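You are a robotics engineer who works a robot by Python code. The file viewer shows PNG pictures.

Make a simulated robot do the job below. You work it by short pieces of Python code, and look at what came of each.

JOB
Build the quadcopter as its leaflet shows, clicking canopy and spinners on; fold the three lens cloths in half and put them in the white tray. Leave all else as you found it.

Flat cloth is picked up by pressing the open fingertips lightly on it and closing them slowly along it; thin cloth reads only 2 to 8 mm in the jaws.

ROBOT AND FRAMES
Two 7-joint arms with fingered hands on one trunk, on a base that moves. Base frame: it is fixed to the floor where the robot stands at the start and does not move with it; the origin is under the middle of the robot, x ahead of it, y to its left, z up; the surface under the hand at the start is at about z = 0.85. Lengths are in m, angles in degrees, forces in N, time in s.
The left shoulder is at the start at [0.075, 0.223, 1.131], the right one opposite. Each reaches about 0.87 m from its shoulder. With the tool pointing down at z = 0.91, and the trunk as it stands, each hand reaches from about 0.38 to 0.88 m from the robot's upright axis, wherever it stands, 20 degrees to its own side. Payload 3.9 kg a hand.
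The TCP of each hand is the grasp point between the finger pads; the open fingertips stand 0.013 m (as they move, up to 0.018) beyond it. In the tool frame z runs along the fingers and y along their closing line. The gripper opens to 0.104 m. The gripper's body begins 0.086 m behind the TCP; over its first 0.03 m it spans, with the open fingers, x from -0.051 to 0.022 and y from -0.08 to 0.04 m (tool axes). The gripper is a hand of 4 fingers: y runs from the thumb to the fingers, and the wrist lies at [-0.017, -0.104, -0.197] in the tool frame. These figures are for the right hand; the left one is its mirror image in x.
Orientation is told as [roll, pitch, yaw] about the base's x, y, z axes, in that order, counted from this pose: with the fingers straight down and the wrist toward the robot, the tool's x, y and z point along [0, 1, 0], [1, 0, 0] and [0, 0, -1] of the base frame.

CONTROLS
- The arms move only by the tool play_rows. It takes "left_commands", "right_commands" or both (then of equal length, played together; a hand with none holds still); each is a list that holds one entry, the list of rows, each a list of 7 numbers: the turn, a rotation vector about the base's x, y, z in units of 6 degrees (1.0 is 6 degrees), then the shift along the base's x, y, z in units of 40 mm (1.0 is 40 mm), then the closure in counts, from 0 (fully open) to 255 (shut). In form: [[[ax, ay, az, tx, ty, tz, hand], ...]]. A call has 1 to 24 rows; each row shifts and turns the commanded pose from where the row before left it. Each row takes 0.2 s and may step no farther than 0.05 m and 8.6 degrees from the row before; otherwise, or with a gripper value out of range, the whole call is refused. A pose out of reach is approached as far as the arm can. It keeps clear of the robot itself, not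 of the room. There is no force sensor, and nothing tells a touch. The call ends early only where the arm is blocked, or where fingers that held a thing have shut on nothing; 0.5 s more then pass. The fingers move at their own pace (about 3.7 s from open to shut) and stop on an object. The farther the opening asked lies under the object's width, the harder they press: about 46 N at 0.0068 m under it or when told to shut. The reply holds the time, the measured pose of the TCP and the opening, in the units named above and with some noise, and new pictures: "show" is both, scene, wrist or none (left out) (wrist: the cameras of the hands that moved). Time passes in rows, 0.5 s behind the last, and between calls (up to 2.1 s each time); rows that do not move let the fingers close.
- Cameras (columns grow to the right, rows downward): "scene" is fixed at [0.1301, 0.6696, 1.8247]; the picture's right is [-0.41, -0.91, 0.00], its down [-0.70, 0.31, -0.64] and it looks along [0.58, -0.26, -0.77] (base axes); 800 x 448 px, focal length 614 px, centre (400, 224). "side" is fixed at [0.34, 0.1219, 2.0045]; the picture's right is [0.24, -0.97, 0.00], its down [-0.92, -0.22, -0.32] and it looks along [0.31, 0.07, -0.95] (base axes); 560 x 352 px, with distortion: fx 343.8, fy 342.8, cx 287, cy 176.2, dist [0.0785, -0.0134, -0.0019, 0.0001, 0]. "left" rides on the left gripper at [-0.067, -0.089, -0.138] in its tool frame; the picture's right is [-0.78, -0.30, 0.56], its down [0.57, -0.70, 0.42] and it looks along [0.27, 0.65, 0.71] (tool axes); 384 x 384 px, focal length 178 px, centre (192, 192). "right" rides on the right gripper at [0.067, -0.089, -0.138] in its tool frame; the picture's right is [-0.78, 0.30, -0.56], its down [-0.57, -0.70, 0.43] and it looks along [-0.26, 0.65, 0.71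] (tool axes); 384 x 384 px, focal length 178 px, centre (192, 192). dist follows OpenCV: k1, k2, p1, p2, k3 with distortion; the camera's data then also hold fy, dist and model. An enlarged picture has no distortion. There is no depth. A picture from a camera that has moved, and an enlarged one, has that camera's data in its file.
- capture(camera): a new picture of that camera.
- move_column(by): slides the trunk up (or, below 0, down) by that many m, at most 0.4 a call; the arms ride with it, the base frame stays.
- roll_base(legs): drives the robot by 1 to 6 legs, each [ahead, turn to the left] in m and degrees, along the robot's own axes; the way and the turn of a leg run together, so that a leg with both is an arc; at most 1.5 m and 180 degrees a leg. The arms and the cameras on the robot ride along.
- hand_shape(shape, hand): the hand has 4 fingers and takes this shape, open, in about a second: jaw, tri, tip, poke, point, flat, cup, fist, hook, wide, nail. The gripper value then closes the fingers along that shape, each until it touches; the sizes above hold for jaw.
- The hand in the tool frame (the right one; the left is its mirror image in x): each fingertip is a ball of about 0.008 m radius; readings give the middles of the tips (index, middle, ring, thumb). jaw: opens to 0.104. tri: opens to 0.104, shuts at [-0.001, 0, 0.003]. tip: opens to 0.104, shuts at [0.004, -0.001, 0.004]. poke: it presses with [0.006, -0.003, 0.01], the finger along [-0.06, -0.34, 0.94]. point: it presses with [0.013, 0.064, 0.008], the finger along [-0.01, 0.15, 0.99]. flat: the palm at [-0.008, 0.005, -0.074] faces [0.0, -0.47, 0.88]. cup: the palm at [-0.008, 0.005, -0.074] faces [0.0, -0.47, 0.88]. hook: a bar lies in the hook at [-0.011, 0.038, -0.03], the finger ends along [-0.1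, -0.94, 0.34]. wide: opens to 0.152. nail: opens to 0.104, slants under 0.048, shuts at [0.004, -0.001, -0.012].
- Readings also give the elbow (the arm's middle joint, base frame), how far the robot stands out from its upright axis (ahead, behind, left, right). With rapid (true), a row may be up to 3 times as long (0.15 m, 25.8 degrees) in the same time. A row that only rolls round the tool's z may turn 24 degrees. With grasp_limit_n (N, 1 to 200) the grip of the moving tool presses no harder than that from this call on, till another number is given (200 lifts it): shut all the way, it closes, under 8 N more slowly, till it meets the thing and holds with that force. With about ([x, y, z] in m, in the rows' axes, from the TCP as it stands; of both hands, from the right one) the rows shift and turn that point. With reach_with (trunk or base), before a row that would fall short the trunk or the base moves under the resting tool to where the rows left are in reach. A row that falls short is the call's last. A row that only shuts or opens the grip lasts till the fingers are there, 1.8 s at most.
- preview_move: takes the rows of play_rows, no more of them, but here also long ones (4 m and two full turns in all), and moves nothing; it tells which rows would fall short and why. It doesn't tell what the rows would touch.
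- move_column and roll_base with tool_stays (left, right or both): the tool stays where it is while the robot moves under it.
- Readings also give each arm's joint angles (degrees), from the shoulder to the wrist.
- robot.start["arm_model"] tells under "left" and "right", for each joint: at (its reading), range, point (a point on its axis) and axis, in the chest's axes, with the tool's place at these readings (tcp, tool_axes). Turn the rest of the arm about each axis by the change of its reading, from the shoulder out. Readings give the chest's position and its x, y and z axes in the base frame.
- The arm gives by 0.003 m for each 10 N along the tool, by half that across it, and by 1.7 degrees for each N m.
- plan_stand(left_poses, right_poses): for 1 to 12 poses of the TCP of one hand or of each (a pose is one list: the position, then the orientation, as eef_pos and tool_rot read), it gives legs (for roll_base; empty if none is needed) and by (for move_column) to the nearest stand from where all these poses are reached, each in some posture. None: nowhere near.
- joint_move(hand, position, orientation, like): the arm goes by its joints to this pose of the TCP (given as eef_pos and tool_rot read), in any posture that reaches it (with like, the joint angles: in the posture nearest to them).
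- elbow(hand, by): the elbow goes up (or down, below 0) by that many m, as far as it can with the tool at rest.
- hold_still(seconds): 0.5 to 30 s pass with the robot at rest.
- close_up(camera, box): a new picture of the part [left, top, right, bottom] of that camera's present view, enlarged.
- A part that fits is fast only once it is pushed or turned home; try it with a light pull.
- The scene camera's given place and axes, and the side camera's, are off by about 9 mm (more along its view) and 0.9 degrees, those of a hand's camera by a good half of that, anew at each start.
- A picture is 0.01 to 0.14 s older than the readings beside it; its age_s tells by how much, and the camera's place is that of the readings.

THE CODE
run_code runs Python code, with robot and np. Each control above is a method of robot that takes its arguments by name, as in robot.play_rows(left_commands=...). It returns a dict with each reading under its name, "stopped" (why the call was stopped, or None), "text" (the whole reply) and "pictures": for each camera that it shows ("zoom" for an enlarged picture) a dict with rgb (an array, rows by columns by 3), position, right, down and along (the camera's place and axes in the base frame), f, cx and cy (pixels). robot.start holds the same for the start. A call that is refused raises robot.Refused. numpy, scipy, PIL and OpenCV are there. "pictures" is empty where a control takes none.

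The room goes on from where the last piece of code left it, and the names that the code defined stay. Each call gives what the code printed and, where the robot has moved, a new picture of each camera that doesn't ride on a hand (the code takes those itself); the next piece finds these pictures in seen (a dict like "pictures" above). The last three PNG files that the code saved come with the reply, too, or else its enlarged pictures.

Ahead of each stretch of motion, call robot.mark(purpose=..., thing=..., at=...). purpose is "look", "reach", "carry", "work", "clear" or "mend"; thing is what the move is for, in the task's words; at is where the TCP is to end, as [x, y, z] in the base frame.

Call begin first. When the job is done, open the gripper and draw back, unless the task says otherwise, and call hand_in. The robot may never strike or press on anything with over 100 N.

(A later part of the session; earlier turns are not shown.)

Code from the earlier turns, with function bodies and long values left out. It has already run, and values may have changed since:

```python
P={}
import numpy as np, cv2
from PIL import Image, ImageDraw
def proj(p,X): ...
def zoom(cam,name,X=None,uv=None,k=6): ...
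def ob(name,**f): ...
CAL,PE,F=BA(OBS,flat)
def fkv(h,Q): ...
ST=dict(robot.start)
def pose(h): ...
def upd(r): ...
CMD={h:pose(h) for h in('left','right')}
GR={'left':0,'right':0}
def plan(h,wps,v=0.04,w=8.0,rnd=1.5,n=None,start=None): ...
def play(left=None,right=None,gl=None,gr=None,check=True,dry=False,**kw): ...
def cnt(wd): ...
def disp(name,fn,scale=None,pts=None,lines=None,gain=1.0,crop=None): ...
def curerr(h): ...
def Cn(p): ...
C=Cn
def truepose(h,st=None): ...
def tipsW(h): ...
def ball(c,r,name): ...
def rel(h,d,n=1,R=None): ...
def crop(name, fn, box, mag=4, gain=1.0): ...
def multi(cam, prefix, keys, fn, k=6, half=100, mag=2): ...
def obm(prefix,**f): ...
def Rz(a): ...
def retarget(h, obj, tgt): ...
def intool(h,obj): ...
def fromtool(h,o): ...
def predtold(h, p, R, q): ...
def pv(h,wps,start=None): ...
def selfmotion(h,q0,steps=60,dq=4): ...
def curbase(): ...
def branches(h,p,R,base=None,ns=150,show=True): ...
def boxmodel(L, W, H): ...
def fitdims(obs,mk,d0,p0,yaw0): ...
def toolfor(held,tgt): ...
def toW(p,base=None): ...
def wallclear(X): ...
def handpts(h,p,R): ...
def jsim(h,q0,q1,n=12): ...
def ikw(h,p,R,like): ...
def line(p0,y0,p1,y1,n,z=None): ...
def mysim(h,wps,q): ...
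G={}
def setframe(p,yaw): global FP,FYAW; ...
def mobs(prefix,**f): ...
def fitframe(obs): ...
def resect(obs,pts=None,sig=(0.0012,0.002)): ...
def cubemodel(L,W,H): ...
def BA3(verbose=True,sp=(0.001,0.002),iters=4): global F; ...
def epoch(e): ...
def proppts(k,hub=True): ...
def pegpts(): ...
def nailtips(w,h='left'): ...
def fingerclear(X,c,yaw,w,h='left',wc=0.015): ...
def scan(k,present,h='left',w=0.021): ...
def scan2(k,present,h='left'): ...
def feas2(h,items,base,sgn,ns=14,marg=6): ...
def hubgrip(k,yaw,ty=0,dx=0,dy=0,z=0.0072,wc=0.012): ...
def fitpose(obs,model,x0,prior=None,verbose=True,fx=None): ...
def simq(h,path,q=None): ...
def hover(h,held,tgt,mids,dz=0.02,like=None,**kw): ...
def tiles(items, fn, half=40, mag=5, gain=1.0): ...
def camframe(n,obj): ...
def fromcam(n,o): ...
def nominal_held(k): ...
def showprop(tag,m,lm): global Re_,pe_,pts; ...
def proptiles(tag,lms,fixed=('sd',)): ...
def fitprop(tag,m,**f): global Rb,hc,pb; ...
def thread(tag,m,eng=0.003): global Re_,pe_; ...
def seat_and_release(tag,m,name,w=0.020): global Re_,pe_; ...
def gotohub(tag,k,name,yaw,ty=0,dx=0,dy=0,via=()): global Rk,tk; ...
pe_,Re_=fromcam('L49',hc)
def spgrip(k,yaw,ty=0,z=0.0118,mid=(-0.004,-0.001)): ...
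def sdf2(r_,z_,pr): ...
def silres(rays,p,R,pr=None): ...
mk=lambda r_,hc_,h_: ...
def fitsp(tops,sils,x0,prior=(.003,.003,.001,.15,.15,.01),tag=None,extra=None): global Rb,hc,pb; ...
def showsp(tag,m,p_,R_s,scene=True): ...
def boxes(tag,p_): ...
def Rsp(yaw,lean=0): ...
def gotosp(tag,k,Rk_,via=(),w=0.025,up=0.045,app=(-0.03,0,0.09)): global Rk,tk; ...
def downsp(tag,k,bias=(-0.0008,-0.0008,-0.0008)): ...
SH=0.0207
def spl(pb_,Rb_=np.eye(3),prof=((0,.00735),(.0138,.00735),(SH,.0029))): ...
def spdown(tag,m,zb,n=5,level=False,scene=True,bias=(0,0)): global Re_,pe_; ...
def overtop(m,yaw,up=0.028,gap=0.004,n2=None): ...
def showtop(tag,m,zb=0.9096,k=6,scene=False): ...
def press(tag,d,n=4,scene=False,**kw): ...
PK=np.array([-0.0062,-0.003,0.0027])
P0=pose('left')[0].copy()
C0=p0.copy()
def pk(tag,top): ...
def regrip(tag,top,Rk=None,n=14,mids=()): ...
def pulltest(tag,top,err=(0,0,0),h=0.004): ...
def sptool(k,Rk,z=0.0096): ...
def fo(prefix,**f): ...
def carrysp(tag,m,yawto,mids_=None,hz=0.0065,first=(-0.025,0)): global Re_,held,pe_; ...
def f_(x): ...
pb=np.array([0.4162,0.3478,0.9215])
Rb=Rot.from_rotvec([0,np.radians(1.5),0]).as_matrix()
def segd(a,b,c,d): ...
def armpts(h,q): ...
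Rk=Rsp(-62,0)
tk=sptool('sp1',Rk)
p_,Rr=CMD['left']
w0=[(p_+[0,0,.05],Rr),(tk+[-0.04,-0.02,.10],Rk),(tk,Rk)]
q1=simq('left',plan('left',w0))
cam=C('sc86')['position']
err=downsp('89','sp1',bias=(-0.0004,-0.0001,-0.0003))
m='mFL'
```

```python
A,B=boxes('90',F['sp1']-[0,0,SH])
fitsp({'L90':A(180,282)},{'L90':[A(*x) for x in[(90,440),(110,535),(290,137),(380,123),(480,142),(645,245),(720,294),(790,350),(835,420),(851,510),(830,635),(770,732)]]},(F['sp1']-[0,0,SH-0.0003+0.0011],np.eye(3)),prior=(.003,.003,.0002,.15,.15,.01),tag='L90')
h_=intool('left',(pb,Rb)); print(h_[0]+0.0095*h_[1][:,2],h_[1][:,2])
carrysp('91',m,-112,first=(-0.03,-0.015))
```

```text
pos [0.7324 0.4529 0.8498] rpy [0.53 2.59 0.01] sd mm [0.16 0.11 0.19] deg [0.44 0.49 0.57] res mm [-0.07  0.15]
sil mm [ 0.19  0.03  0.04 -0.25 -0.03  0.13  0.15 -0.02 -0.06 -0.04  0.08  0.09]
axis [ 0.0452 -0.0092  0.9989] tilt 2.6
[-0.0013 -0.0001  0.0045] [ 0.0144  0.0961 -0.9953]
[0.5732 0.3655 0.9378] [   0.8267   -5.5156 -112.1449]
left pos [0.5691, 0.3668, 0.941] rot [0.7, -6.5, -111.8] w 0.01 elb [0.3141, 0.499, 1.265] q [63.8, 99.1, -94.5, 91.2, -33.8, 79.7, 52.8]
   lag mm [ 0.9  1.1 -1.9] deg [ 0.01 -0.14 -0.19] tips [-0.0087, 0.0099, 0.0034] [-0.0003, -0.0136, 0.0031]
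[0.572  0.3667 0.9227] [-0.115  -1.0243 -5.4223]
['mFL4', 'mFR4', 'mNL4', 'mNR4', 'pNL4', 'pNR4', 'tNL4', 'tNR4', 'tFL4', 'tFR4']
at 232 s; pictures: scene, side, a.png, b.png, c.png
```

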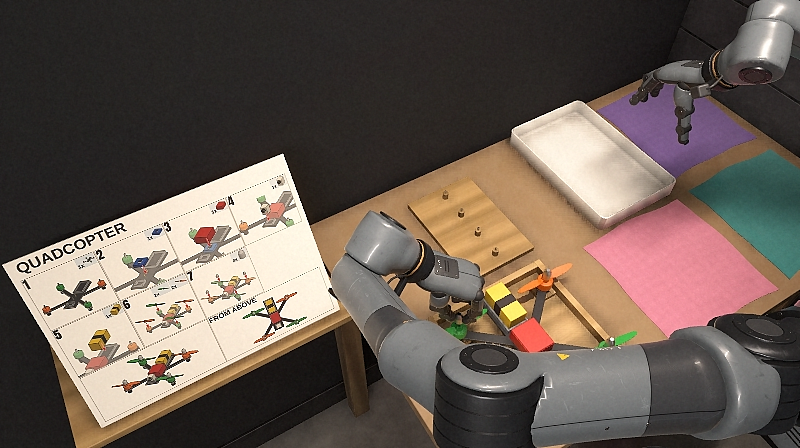

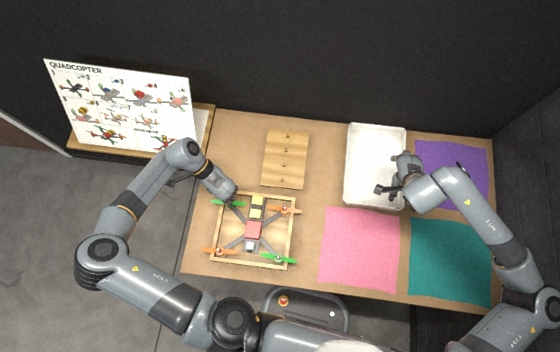

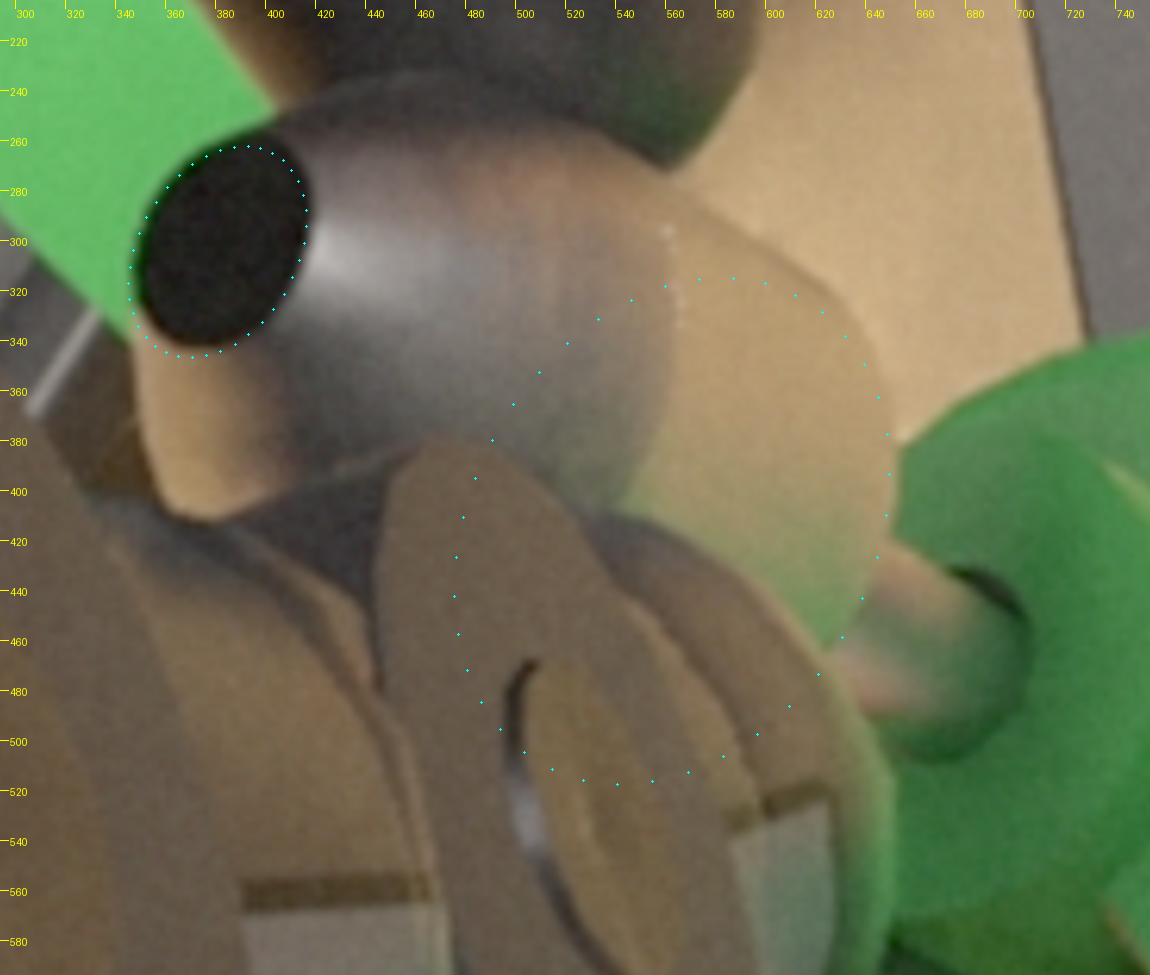

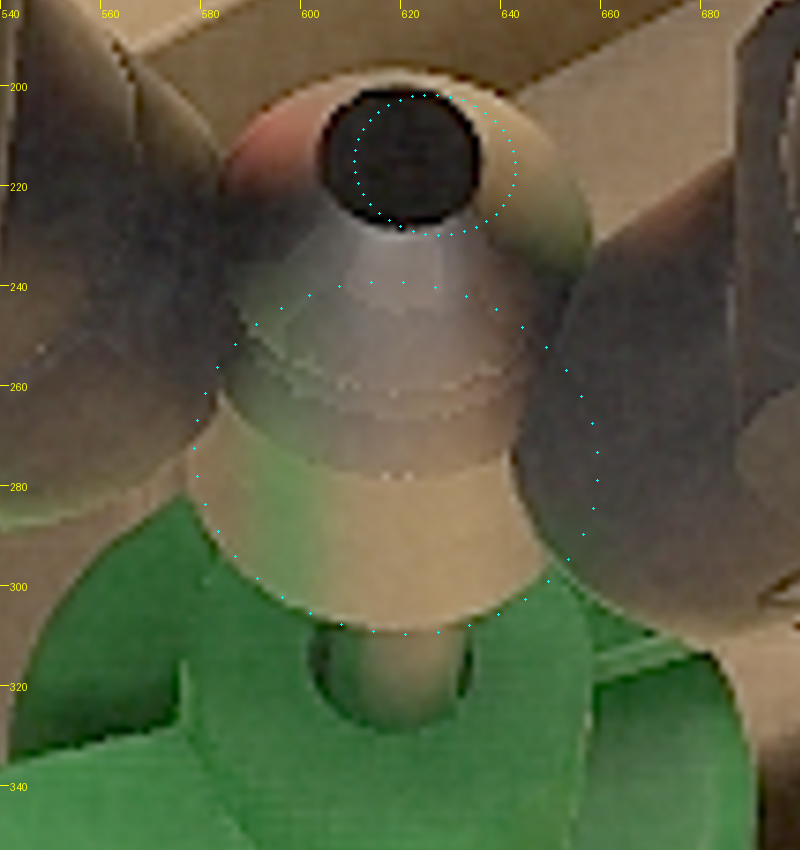

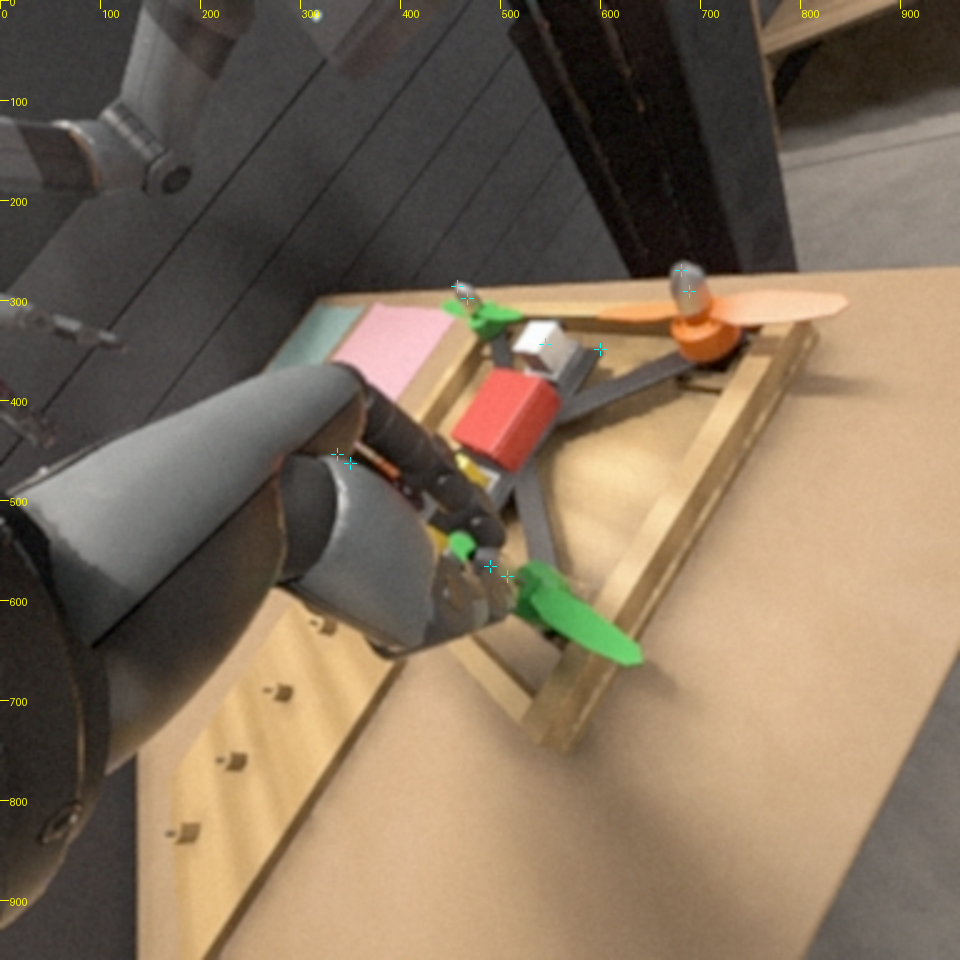

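```python
A,B=boxes('91',pe_)
fitsp({'L91':A(225,240),'sc91':B(400,158)},{'L91':[A(*x) for x in[(138,410),(158,490),(330,95),(420,70),(560,118),(680,180),(760,238),(840,300),(885,380),(899,480),(872,590)]],'sc91':[B(*x) for x in[(250,128),(400,67),(540,130),(190,480),(240,565),(390,630),(520,595)]]},(pe_,Re_),prior=(.003,.003,.003,.15,.15,.01),tag='L91')
print('to shaft',(G[m]-pb)*1000)
assert np.abs((G[m]-pb)[:2]).max()<0.003
spdown('92',m,0.9105,level=True,bias=(-0.0003,0.0002))
```

```text
pos [0.5714 0.3674 0.9241] rpy [ -1.35  -0.92 -57.27] sd mm [0.07 0.1  0.15] deg [0.34 0.38 0.57] res mm [-0.18  0.18  0.37  0.29]
sil mm [-0.05 -0.2  -0.22 -0.2  -0.05  0.27  0.1  -0.02 -0.03  0.06  0.09  0.04  0.32 -0.15 -0.16 -0.27 -0.25 -0.18]
axis [0.0111 0.0262 0.9996] tilt 1.6
to shaft [ 0.5066 -1.7566 -6.7891]
left pos [0.5692, 0.3657, 0.9276] rot [0.7, -5.1, -111.7] w 0.01 elb [0.317, 0.4991, 1.2619] q [62.9, 98.5, -94.6, 91.7, -35.1, 77.3, 52.9]
   lag mm [ 1.   1.9 -1.7] deg [-0.19 -0.02 -0.09] tips [-0.0087, 0.0099, 0.0034] [-0.0003, -0.0136, 0.0031]
[0.5717 0.3663 0.9106] [ 0.2077 -0.6775  6.7071]
at 234 s; pictures: scene, side, a.png, b.png
```

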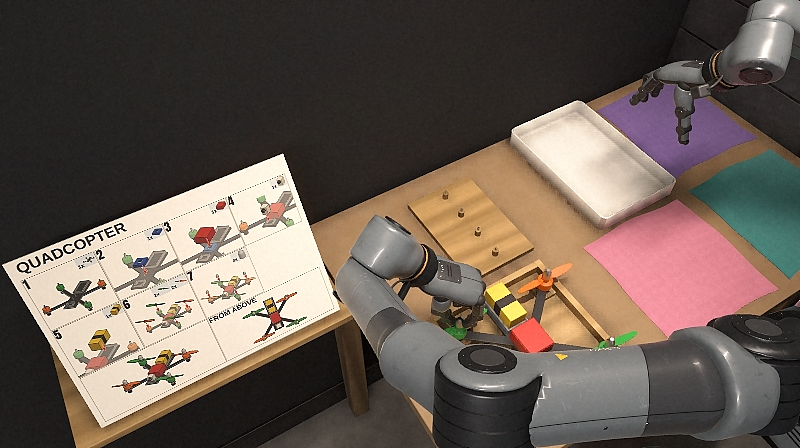

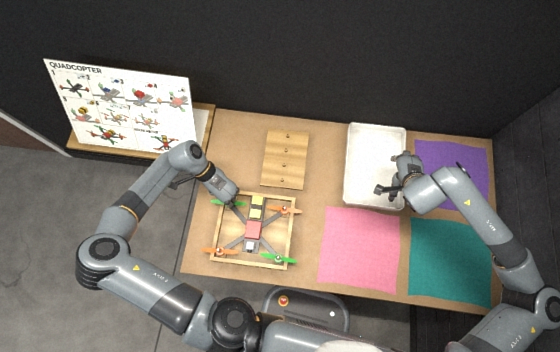

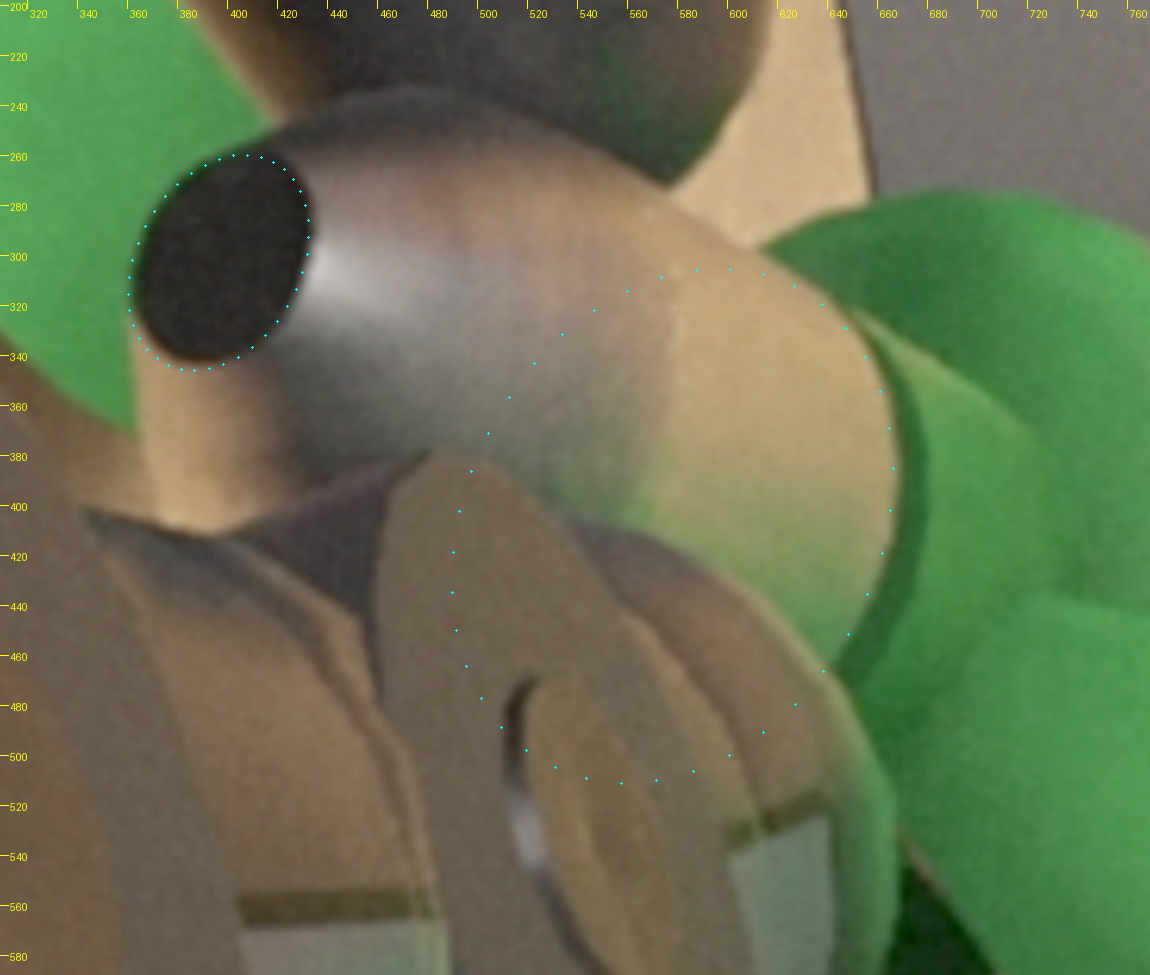

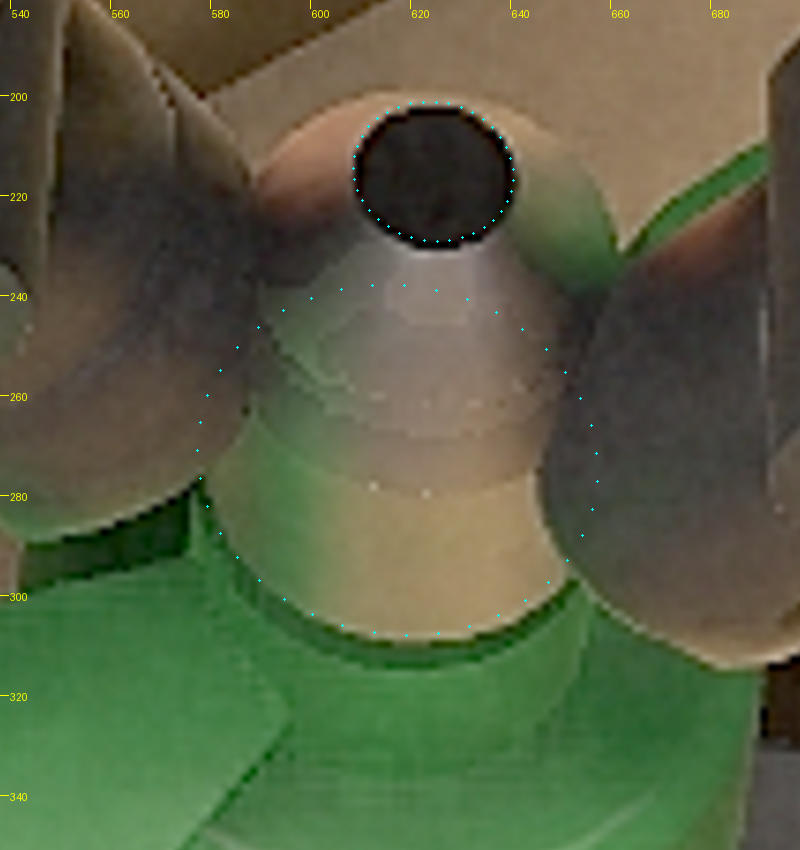

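```python
robot.mark(purpose='clear',thing='spinner',at=[0.572,0.366,0.955])
p0,Rr=CMD['left']
r=play(left=[(p0+[0,0,-0.0005],Rr),(p0+[0,0,-0.0005],Rr),(p0+[0,0,0.016],Rr),(p0+[0,0,0.034],Rr)],gl=[255,cnt(0.022),cnt(0.022),cnt(0.022)])
r=upd(robot.hand_shape(shape='poke',hand='left')); GR['left']=0
c=np.array([G[m][0],G[m][1],0.9096]); T=tipsW('left'); print(ST['left_fingertips'],(T[0]-c)*1000)
zoom('left','L93',X=c+[0,0,0.018],k=5); disp('L93','a.png',gain=1.6,lines=spl(c)[::2])
zoom('scene','sc93',X=c+[0,0,0.018],k=6); disp('sc93','b.png',gain=1.6,lines=spl(c)[::2]+[ball(T[0],0.007,'sc93')])
```

```text
left pos [0.5693, 0.3654, 0.9622] rot [0.8, -5.0, -111.8] w 0.0227 elb [0.3062, 0.4992, 1.2719] q [65.0, 101.3, -92.3, 93.3, -35.5, 80.7, 55.7]
   lag mm [ 1.1  1.6 -1.1] deg [-0.13 -0.15 -0.18] tips [-0.0079, 0.0177, 0.0043] [0.0002, -0.0194, 0.0025]
[[-0.0058, -0.0057, 0.0005], [0.0115, -0.003, -0.0412], [0.0299, -0.0068, -0.0494], [-0.0187, 0.0004, -0.0328]] [-1.2699  7.0714 46.9295]
at 237 s; pictures: scene, side, a.png, b.png
```

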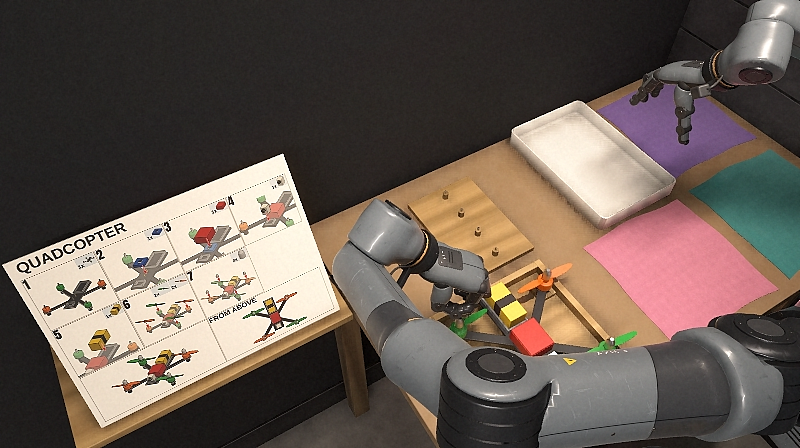

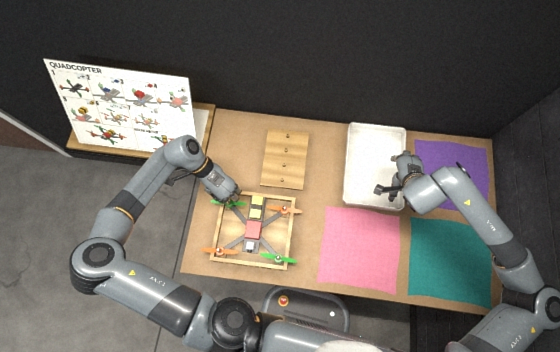

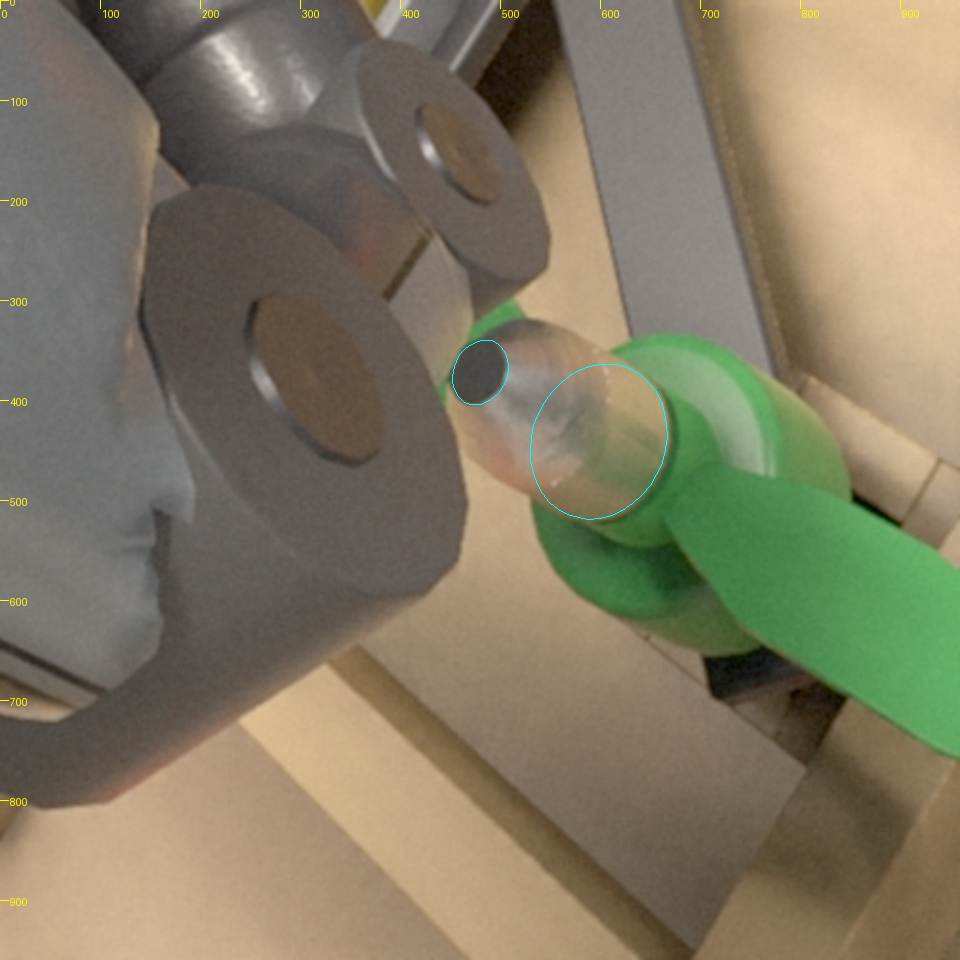

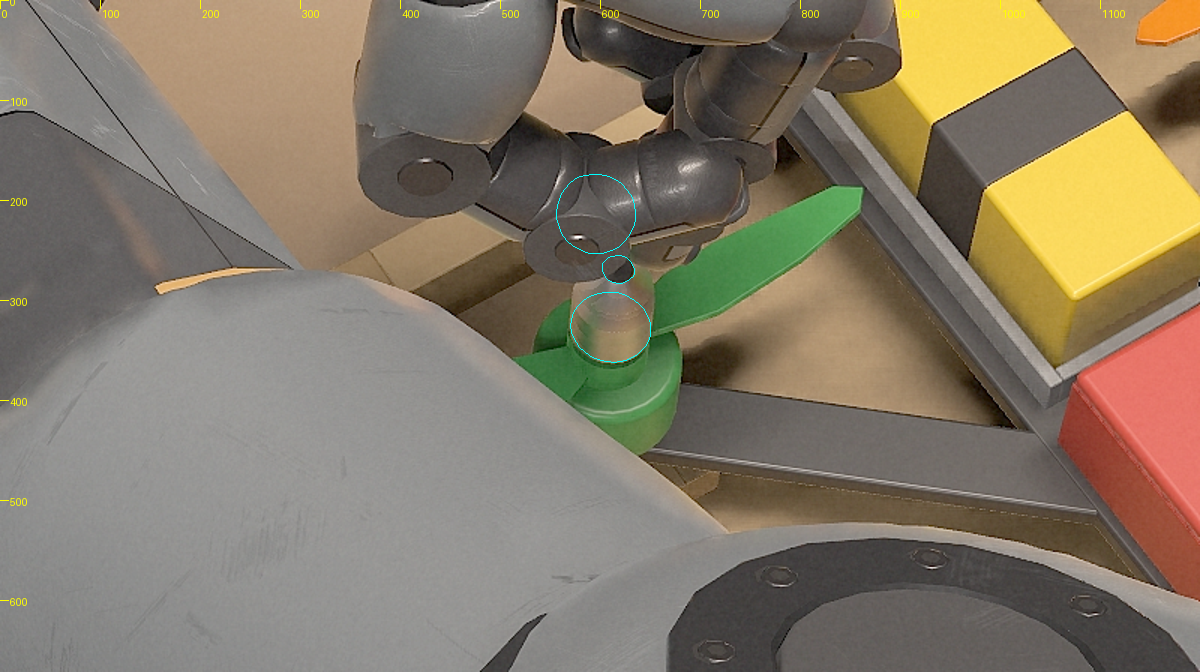

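```python
def poke1(top):
    global P0,C0
    pt,Rt=truepose('left'); d=top+[0,0,0.0072]-(pt+Rt@PK); print(d)
    robot.mark(purpose='work',thing='spinner',at=[float(top[0]),float(top[1]),0.938])
    p0,Rr=CMD['left']
    path=[(p0+[d[0],d[1],d[2]*0.45],Rr),(p0+[d[0],d[1],d[2]*0.85],Rr),(p0+d+[0,0,-0.001],Rr),(p0+d+[0,0,-0.004],Rr)]
    r=play(left=path,grasp_limit_n=60)
top=np.array([G[m][0],G[m][1],0.9303]); lag0=pose('left')[0]-CMD['left'][0]
poke1(top); pk('94',top); lag1=pose('left')[0]-CMD['left'][0]; print((lag1-lag0)*1000)
zoom('scene','sc94',X=top,k=6); disp('sc94','b.png',gain=1.6,lines=spl(np.array([top[0],top[1],0.9085]))[::2])
```

```text
[ 0.0027 -0.0046 -0.017 ]
left pos [0.573, 0.3612, 0.943] rot [0.8, -4.9, -111.7] w 0.0 elb [0.315, 0.498, 1.265] q [63.5, 99.0, -92.8, 92.3, -35.5, 78.5, 54.9]
   lag mm [2.1 1.9 0.7] deg [-0.04 -0.19 -0.08] tips [-0.0067, -0.0057, -0.0002] [-0.0124, -0.0067, -0.0397]
finger-top mm [1.4 3.  8.2] nominal [0.8 0.1 5.5]
[0.915  0.2758 2.3146]
at 239 s; pictures: scene, side, a.png, b.png
```

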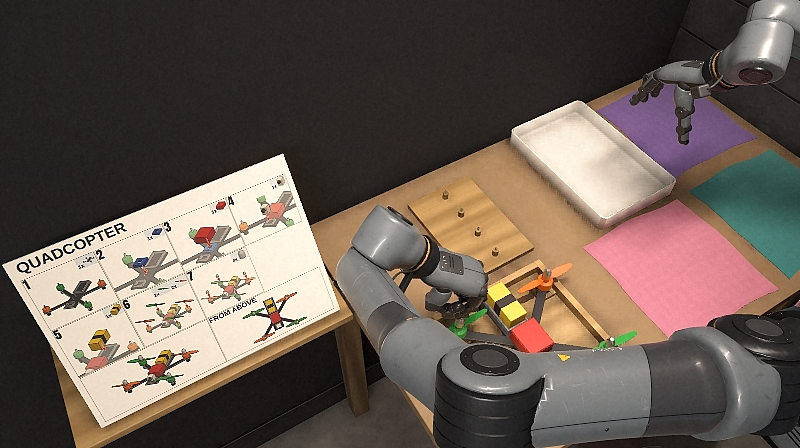

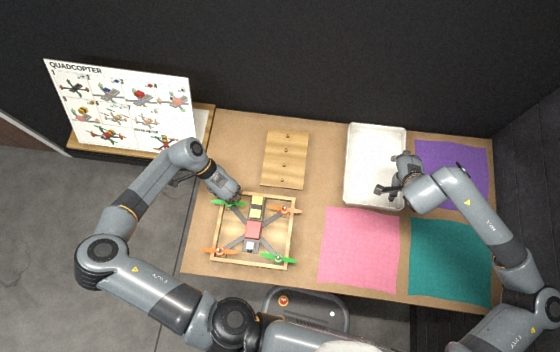

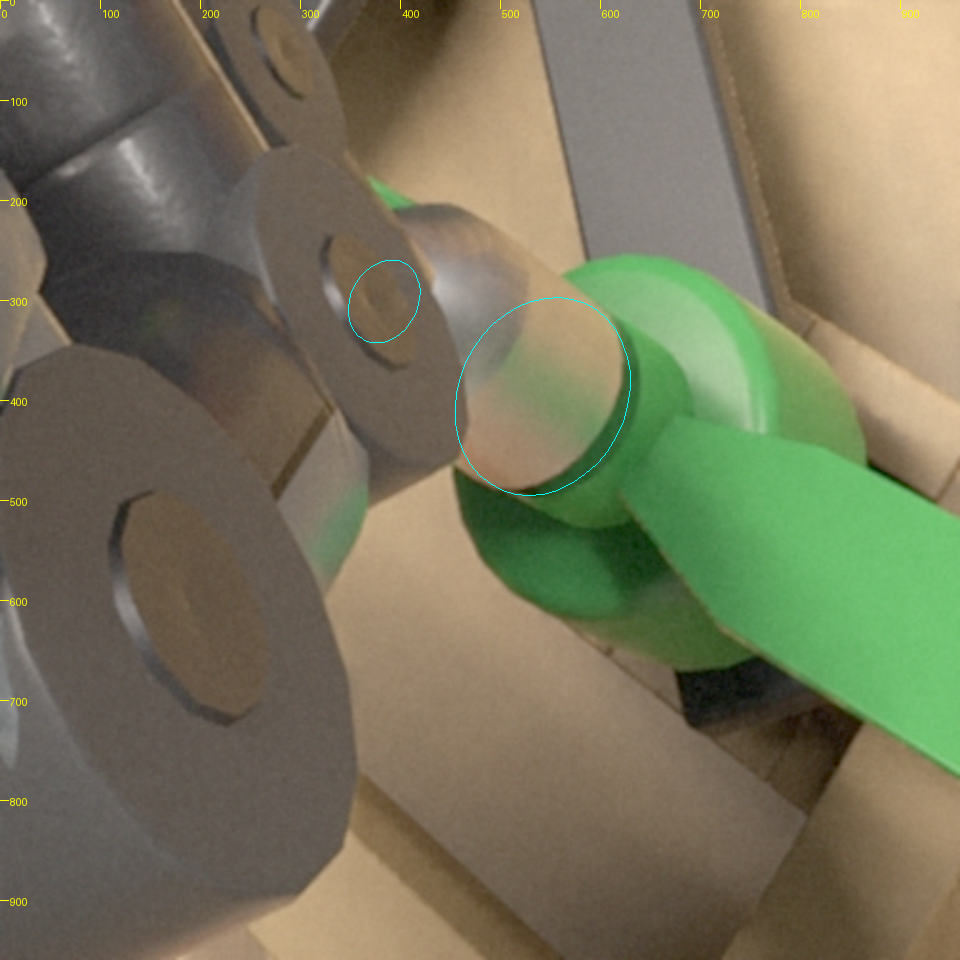

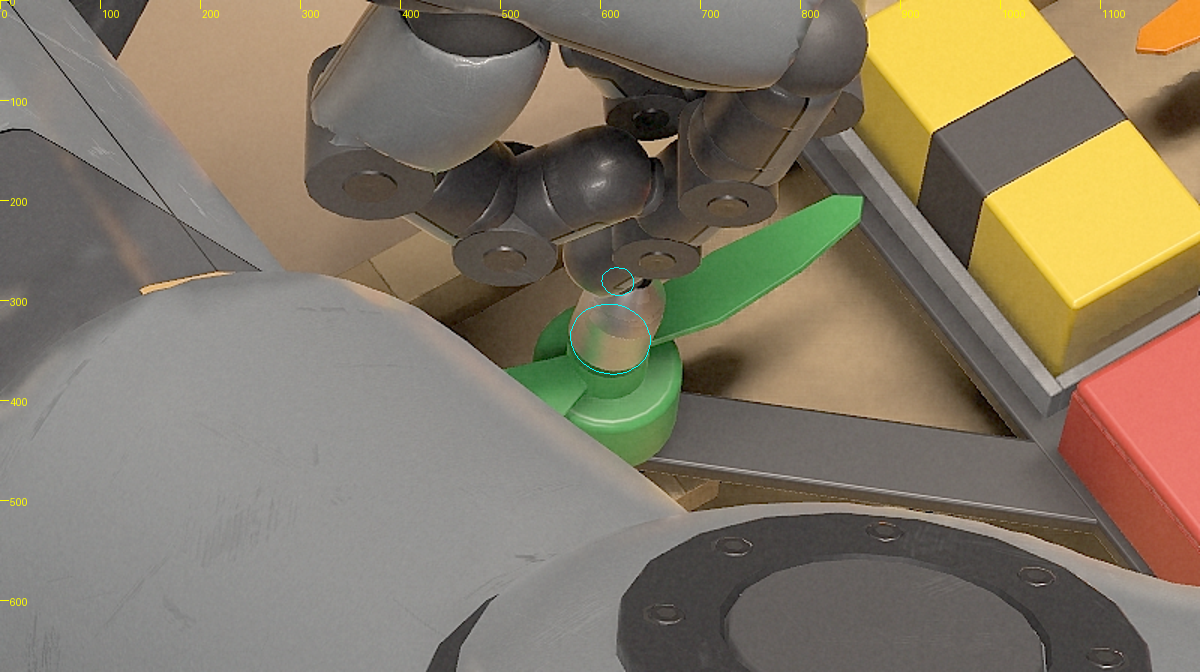

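```python
p0,Rr=CMD['left']
r=play(left=[(p0+[-0.0003,-0.0005,0.0055],Rr),(p0+[-0.0008,-0.0032,0.0055],Rr),(p0+[-0.0008,-0.0032,0.002],Rr),(p0+[-0.0008,-0.0032,-0.0015],Rr)])
pk('95',top); print((pose('left')[0]-CMD['left'][0]-lag0)*1000)
zoom('scene','sc95',X=top,k=6); P['sc95']['scale']=1.5
def sccrop(n,top,fn='b.png'):
    u,v=proj(C(n),top)*1.5; box=(int(u)-100,int(v)-80,int(u)+100,int(v)+130); im=crop(n,None,box,mag=4,gain=1.6); d=ImageDraw.Draw(im)
    for L in spl(np.array([top[0],top[1],0.9085]))[::2]:
        for x,y in (proj(C(n),L)*1.5-box[:2])*4: d.ellipse([x-1,y-1,x+1,y+1],fill=(0,255,255))
    im.save(fn)
sccrop('sc95',top)
```

```text
left pos [0.5709, 0.3566, 0.9403] rot [0.7, -4.9, -111.7] w 0.0 elb [0.3151, 0.4991, 1.2642] q [63.1, 99.1, -92.6, 93.2, -35.7, 77.7, 55.2]
   lag mm [ 0.8  0.5 -0.5] deg [-0.   -0.09 -0.09] tips [-0.0074, 0.0001, 0.0031] [-0.0066, -0.0044, -0.0402]
finger-top mm [-3.6 -6.9  2.6] nominal [-1.3 -4.5  2.8]
[-0.385  -1.1242  1.1146]
at 240 s; pictures: scene, side, a.png, b.png
```

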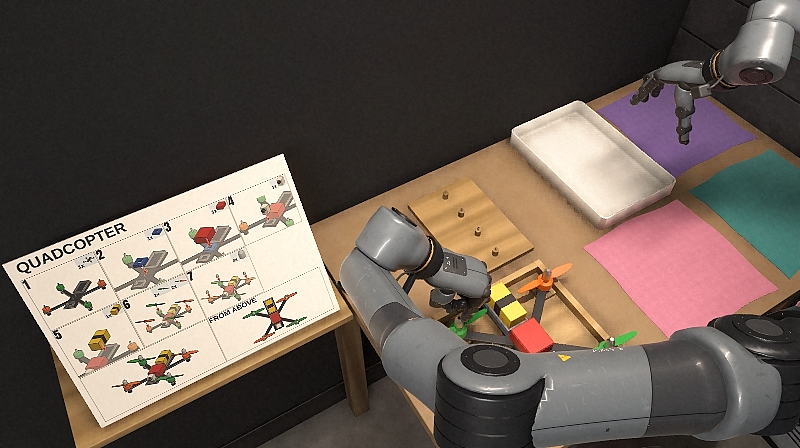

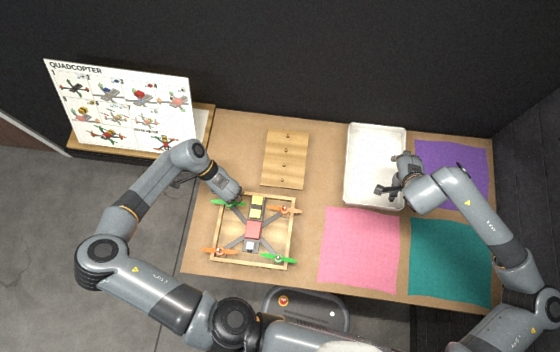

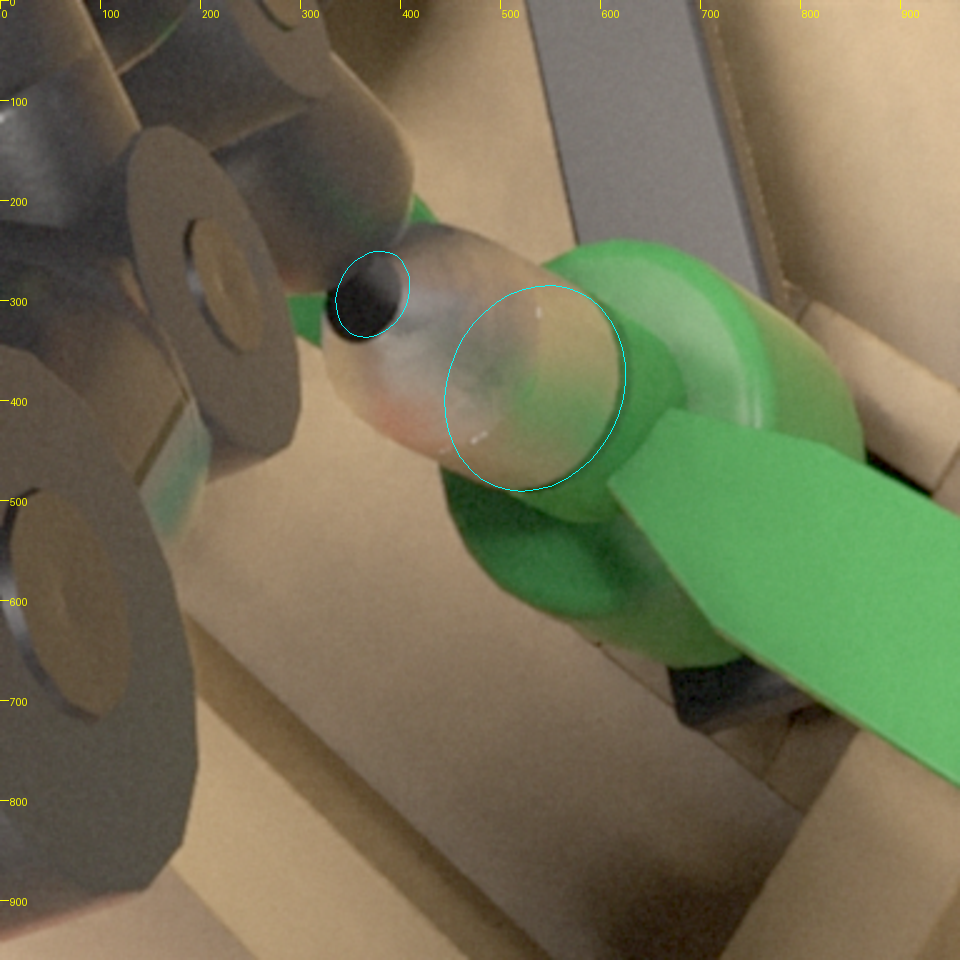

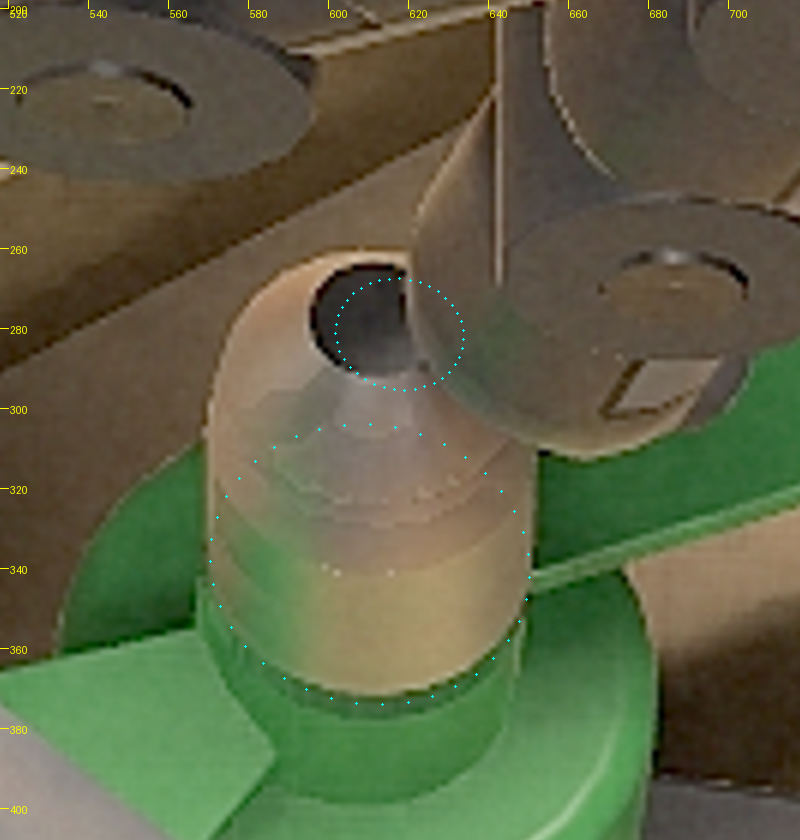

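```python
PK0=np.array([-0.0069,0.0008,0.0033])
def poke1(top,Rk=None,pre=(),ld=0.0045):
    pt,Rt=truepose('left'); yy=Rt[:,1]*[1,1,0]; d=top+[0,0,0.0072]+0.0020*yy-(pt+Rt@PK0); print(d)
    p0,Rr=CMD['left']; e=p0+d
    path=list(pre)+[(e+[0,0,0.003],Rr),(e+[0,0,0.0005],Rr),(e+[0,0,-ld/2]+yy*ld*0.17,Rr),(e+[0,0,-ld]+yy*ld*0.35,Rr)]
    r=play(left=path,grasp_limit_n=60); return yy
p0,Rr=CMD['left']
yy=poke1(top,pre=[(p0+[0.0005,0.001,0.008],Rr)])
pk('96',top); print((pose('left')[0]-CMD['left'][0]-lag0)*1000)
zoom('scene','sc96',X=top,k=6); P['sc96']['scale']=1.5; sccrop('sc96',top)
```

```text
[0.0027 0.0059 0.0047]
left pos [0.5733, 0.3615, 0.9431] rot [0.8, -4.9, -111.7] w 0.0 elb [0.315, 0.498, 1.2641] q [63.0, 98.9, -92.2, 92.1, -35.5, 78.6, 54.9]
   lag mm [1.1 1.  2.1] deg [-0.04 -0.19 -0.08] tips [-0.0069, -0.001, 0.0025] [-0.0066, -0.0044, -0.0402]
finger-top mm [-0.3 -1.2  5.9] nominal [1.1 0.4 5.6]
[-0.0432 -0.6785  3.6865]
at 242 s; pictures: scene, side, a.png, b.png
```

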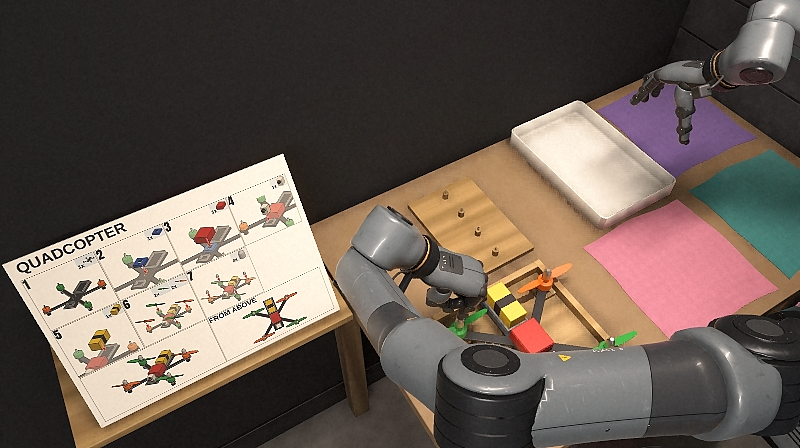

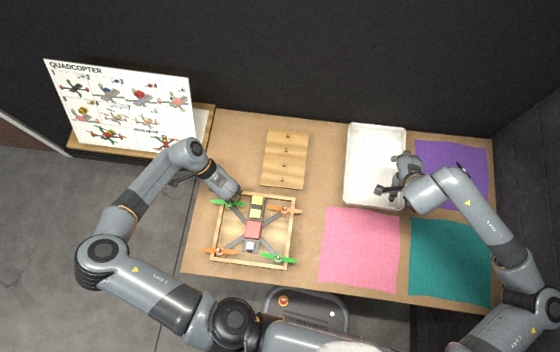

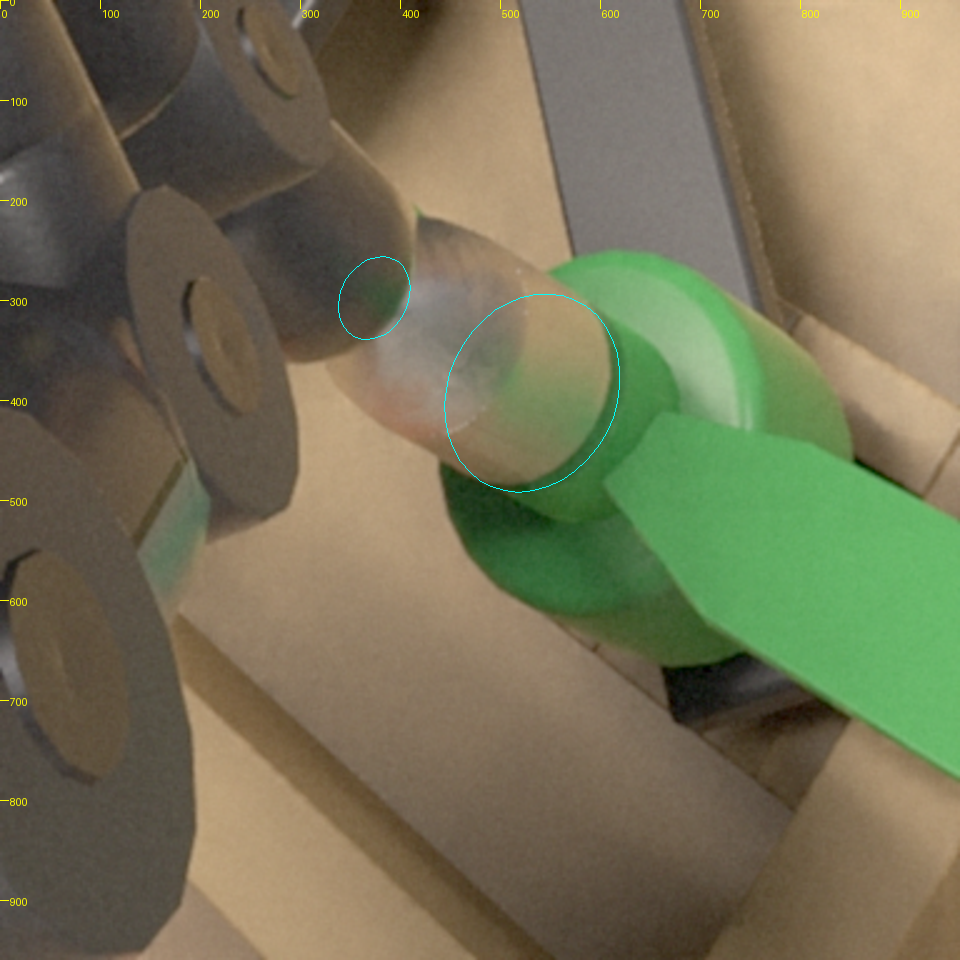

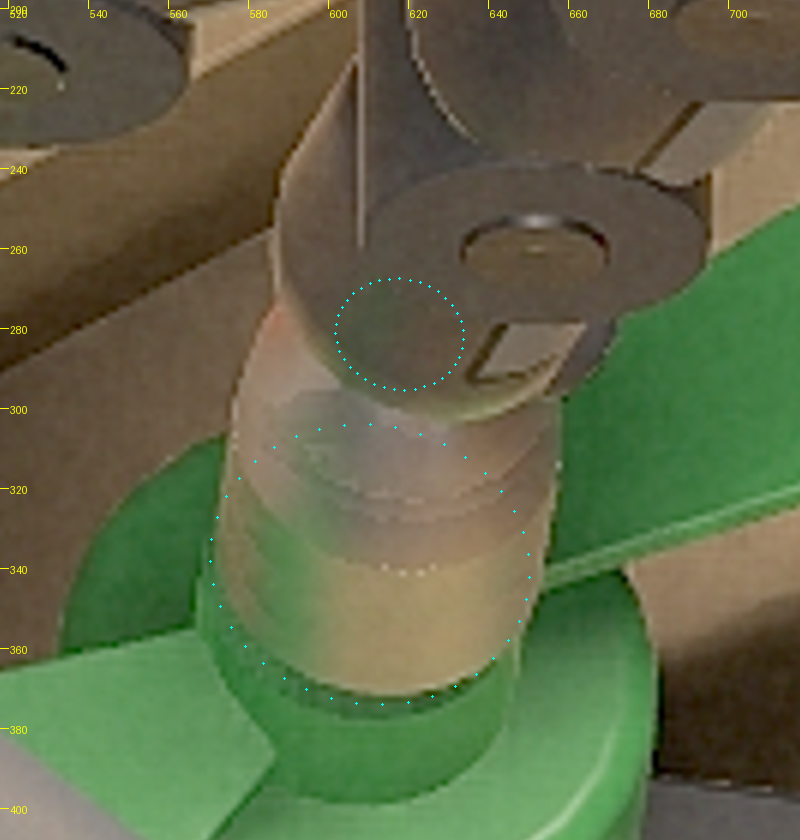

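```python
r=play(left=rel('left',yy*0.0006+[0,0,-0.0088],4))
pk('97',top); print((pose('left')[0]-CMD['left'][0]-lag0)*1000)
zoom('scene','sc97',X=top,k=6); P['sc97']['scale']=1.5; sccrop('sc97',top)
```

```text
left pos [0.573, 0.3589, 0.9411] rot [0.9, -4.8, -111.7] w 0.0 elb [0.317, 0.498, 1.2629] q [62.7, 98.5, -92.2, 91.9, -35.5, 78.2, 54.9]
   lag mm [ 1.  -1.1  8.9] deg [ 0.01 -0.32 -0.07] tips [-0.0071, -0.0022, 0.0032] [-0.0066, -0.0044, -0.0402]
finger-top mm [-0.4 -2.6  3.1] nominal [ 0.8 -2.2  3.6]
[-0.1167 -2.7244 10.4865]
at 243 s; pictures: scene, side, a.png, b.png
```

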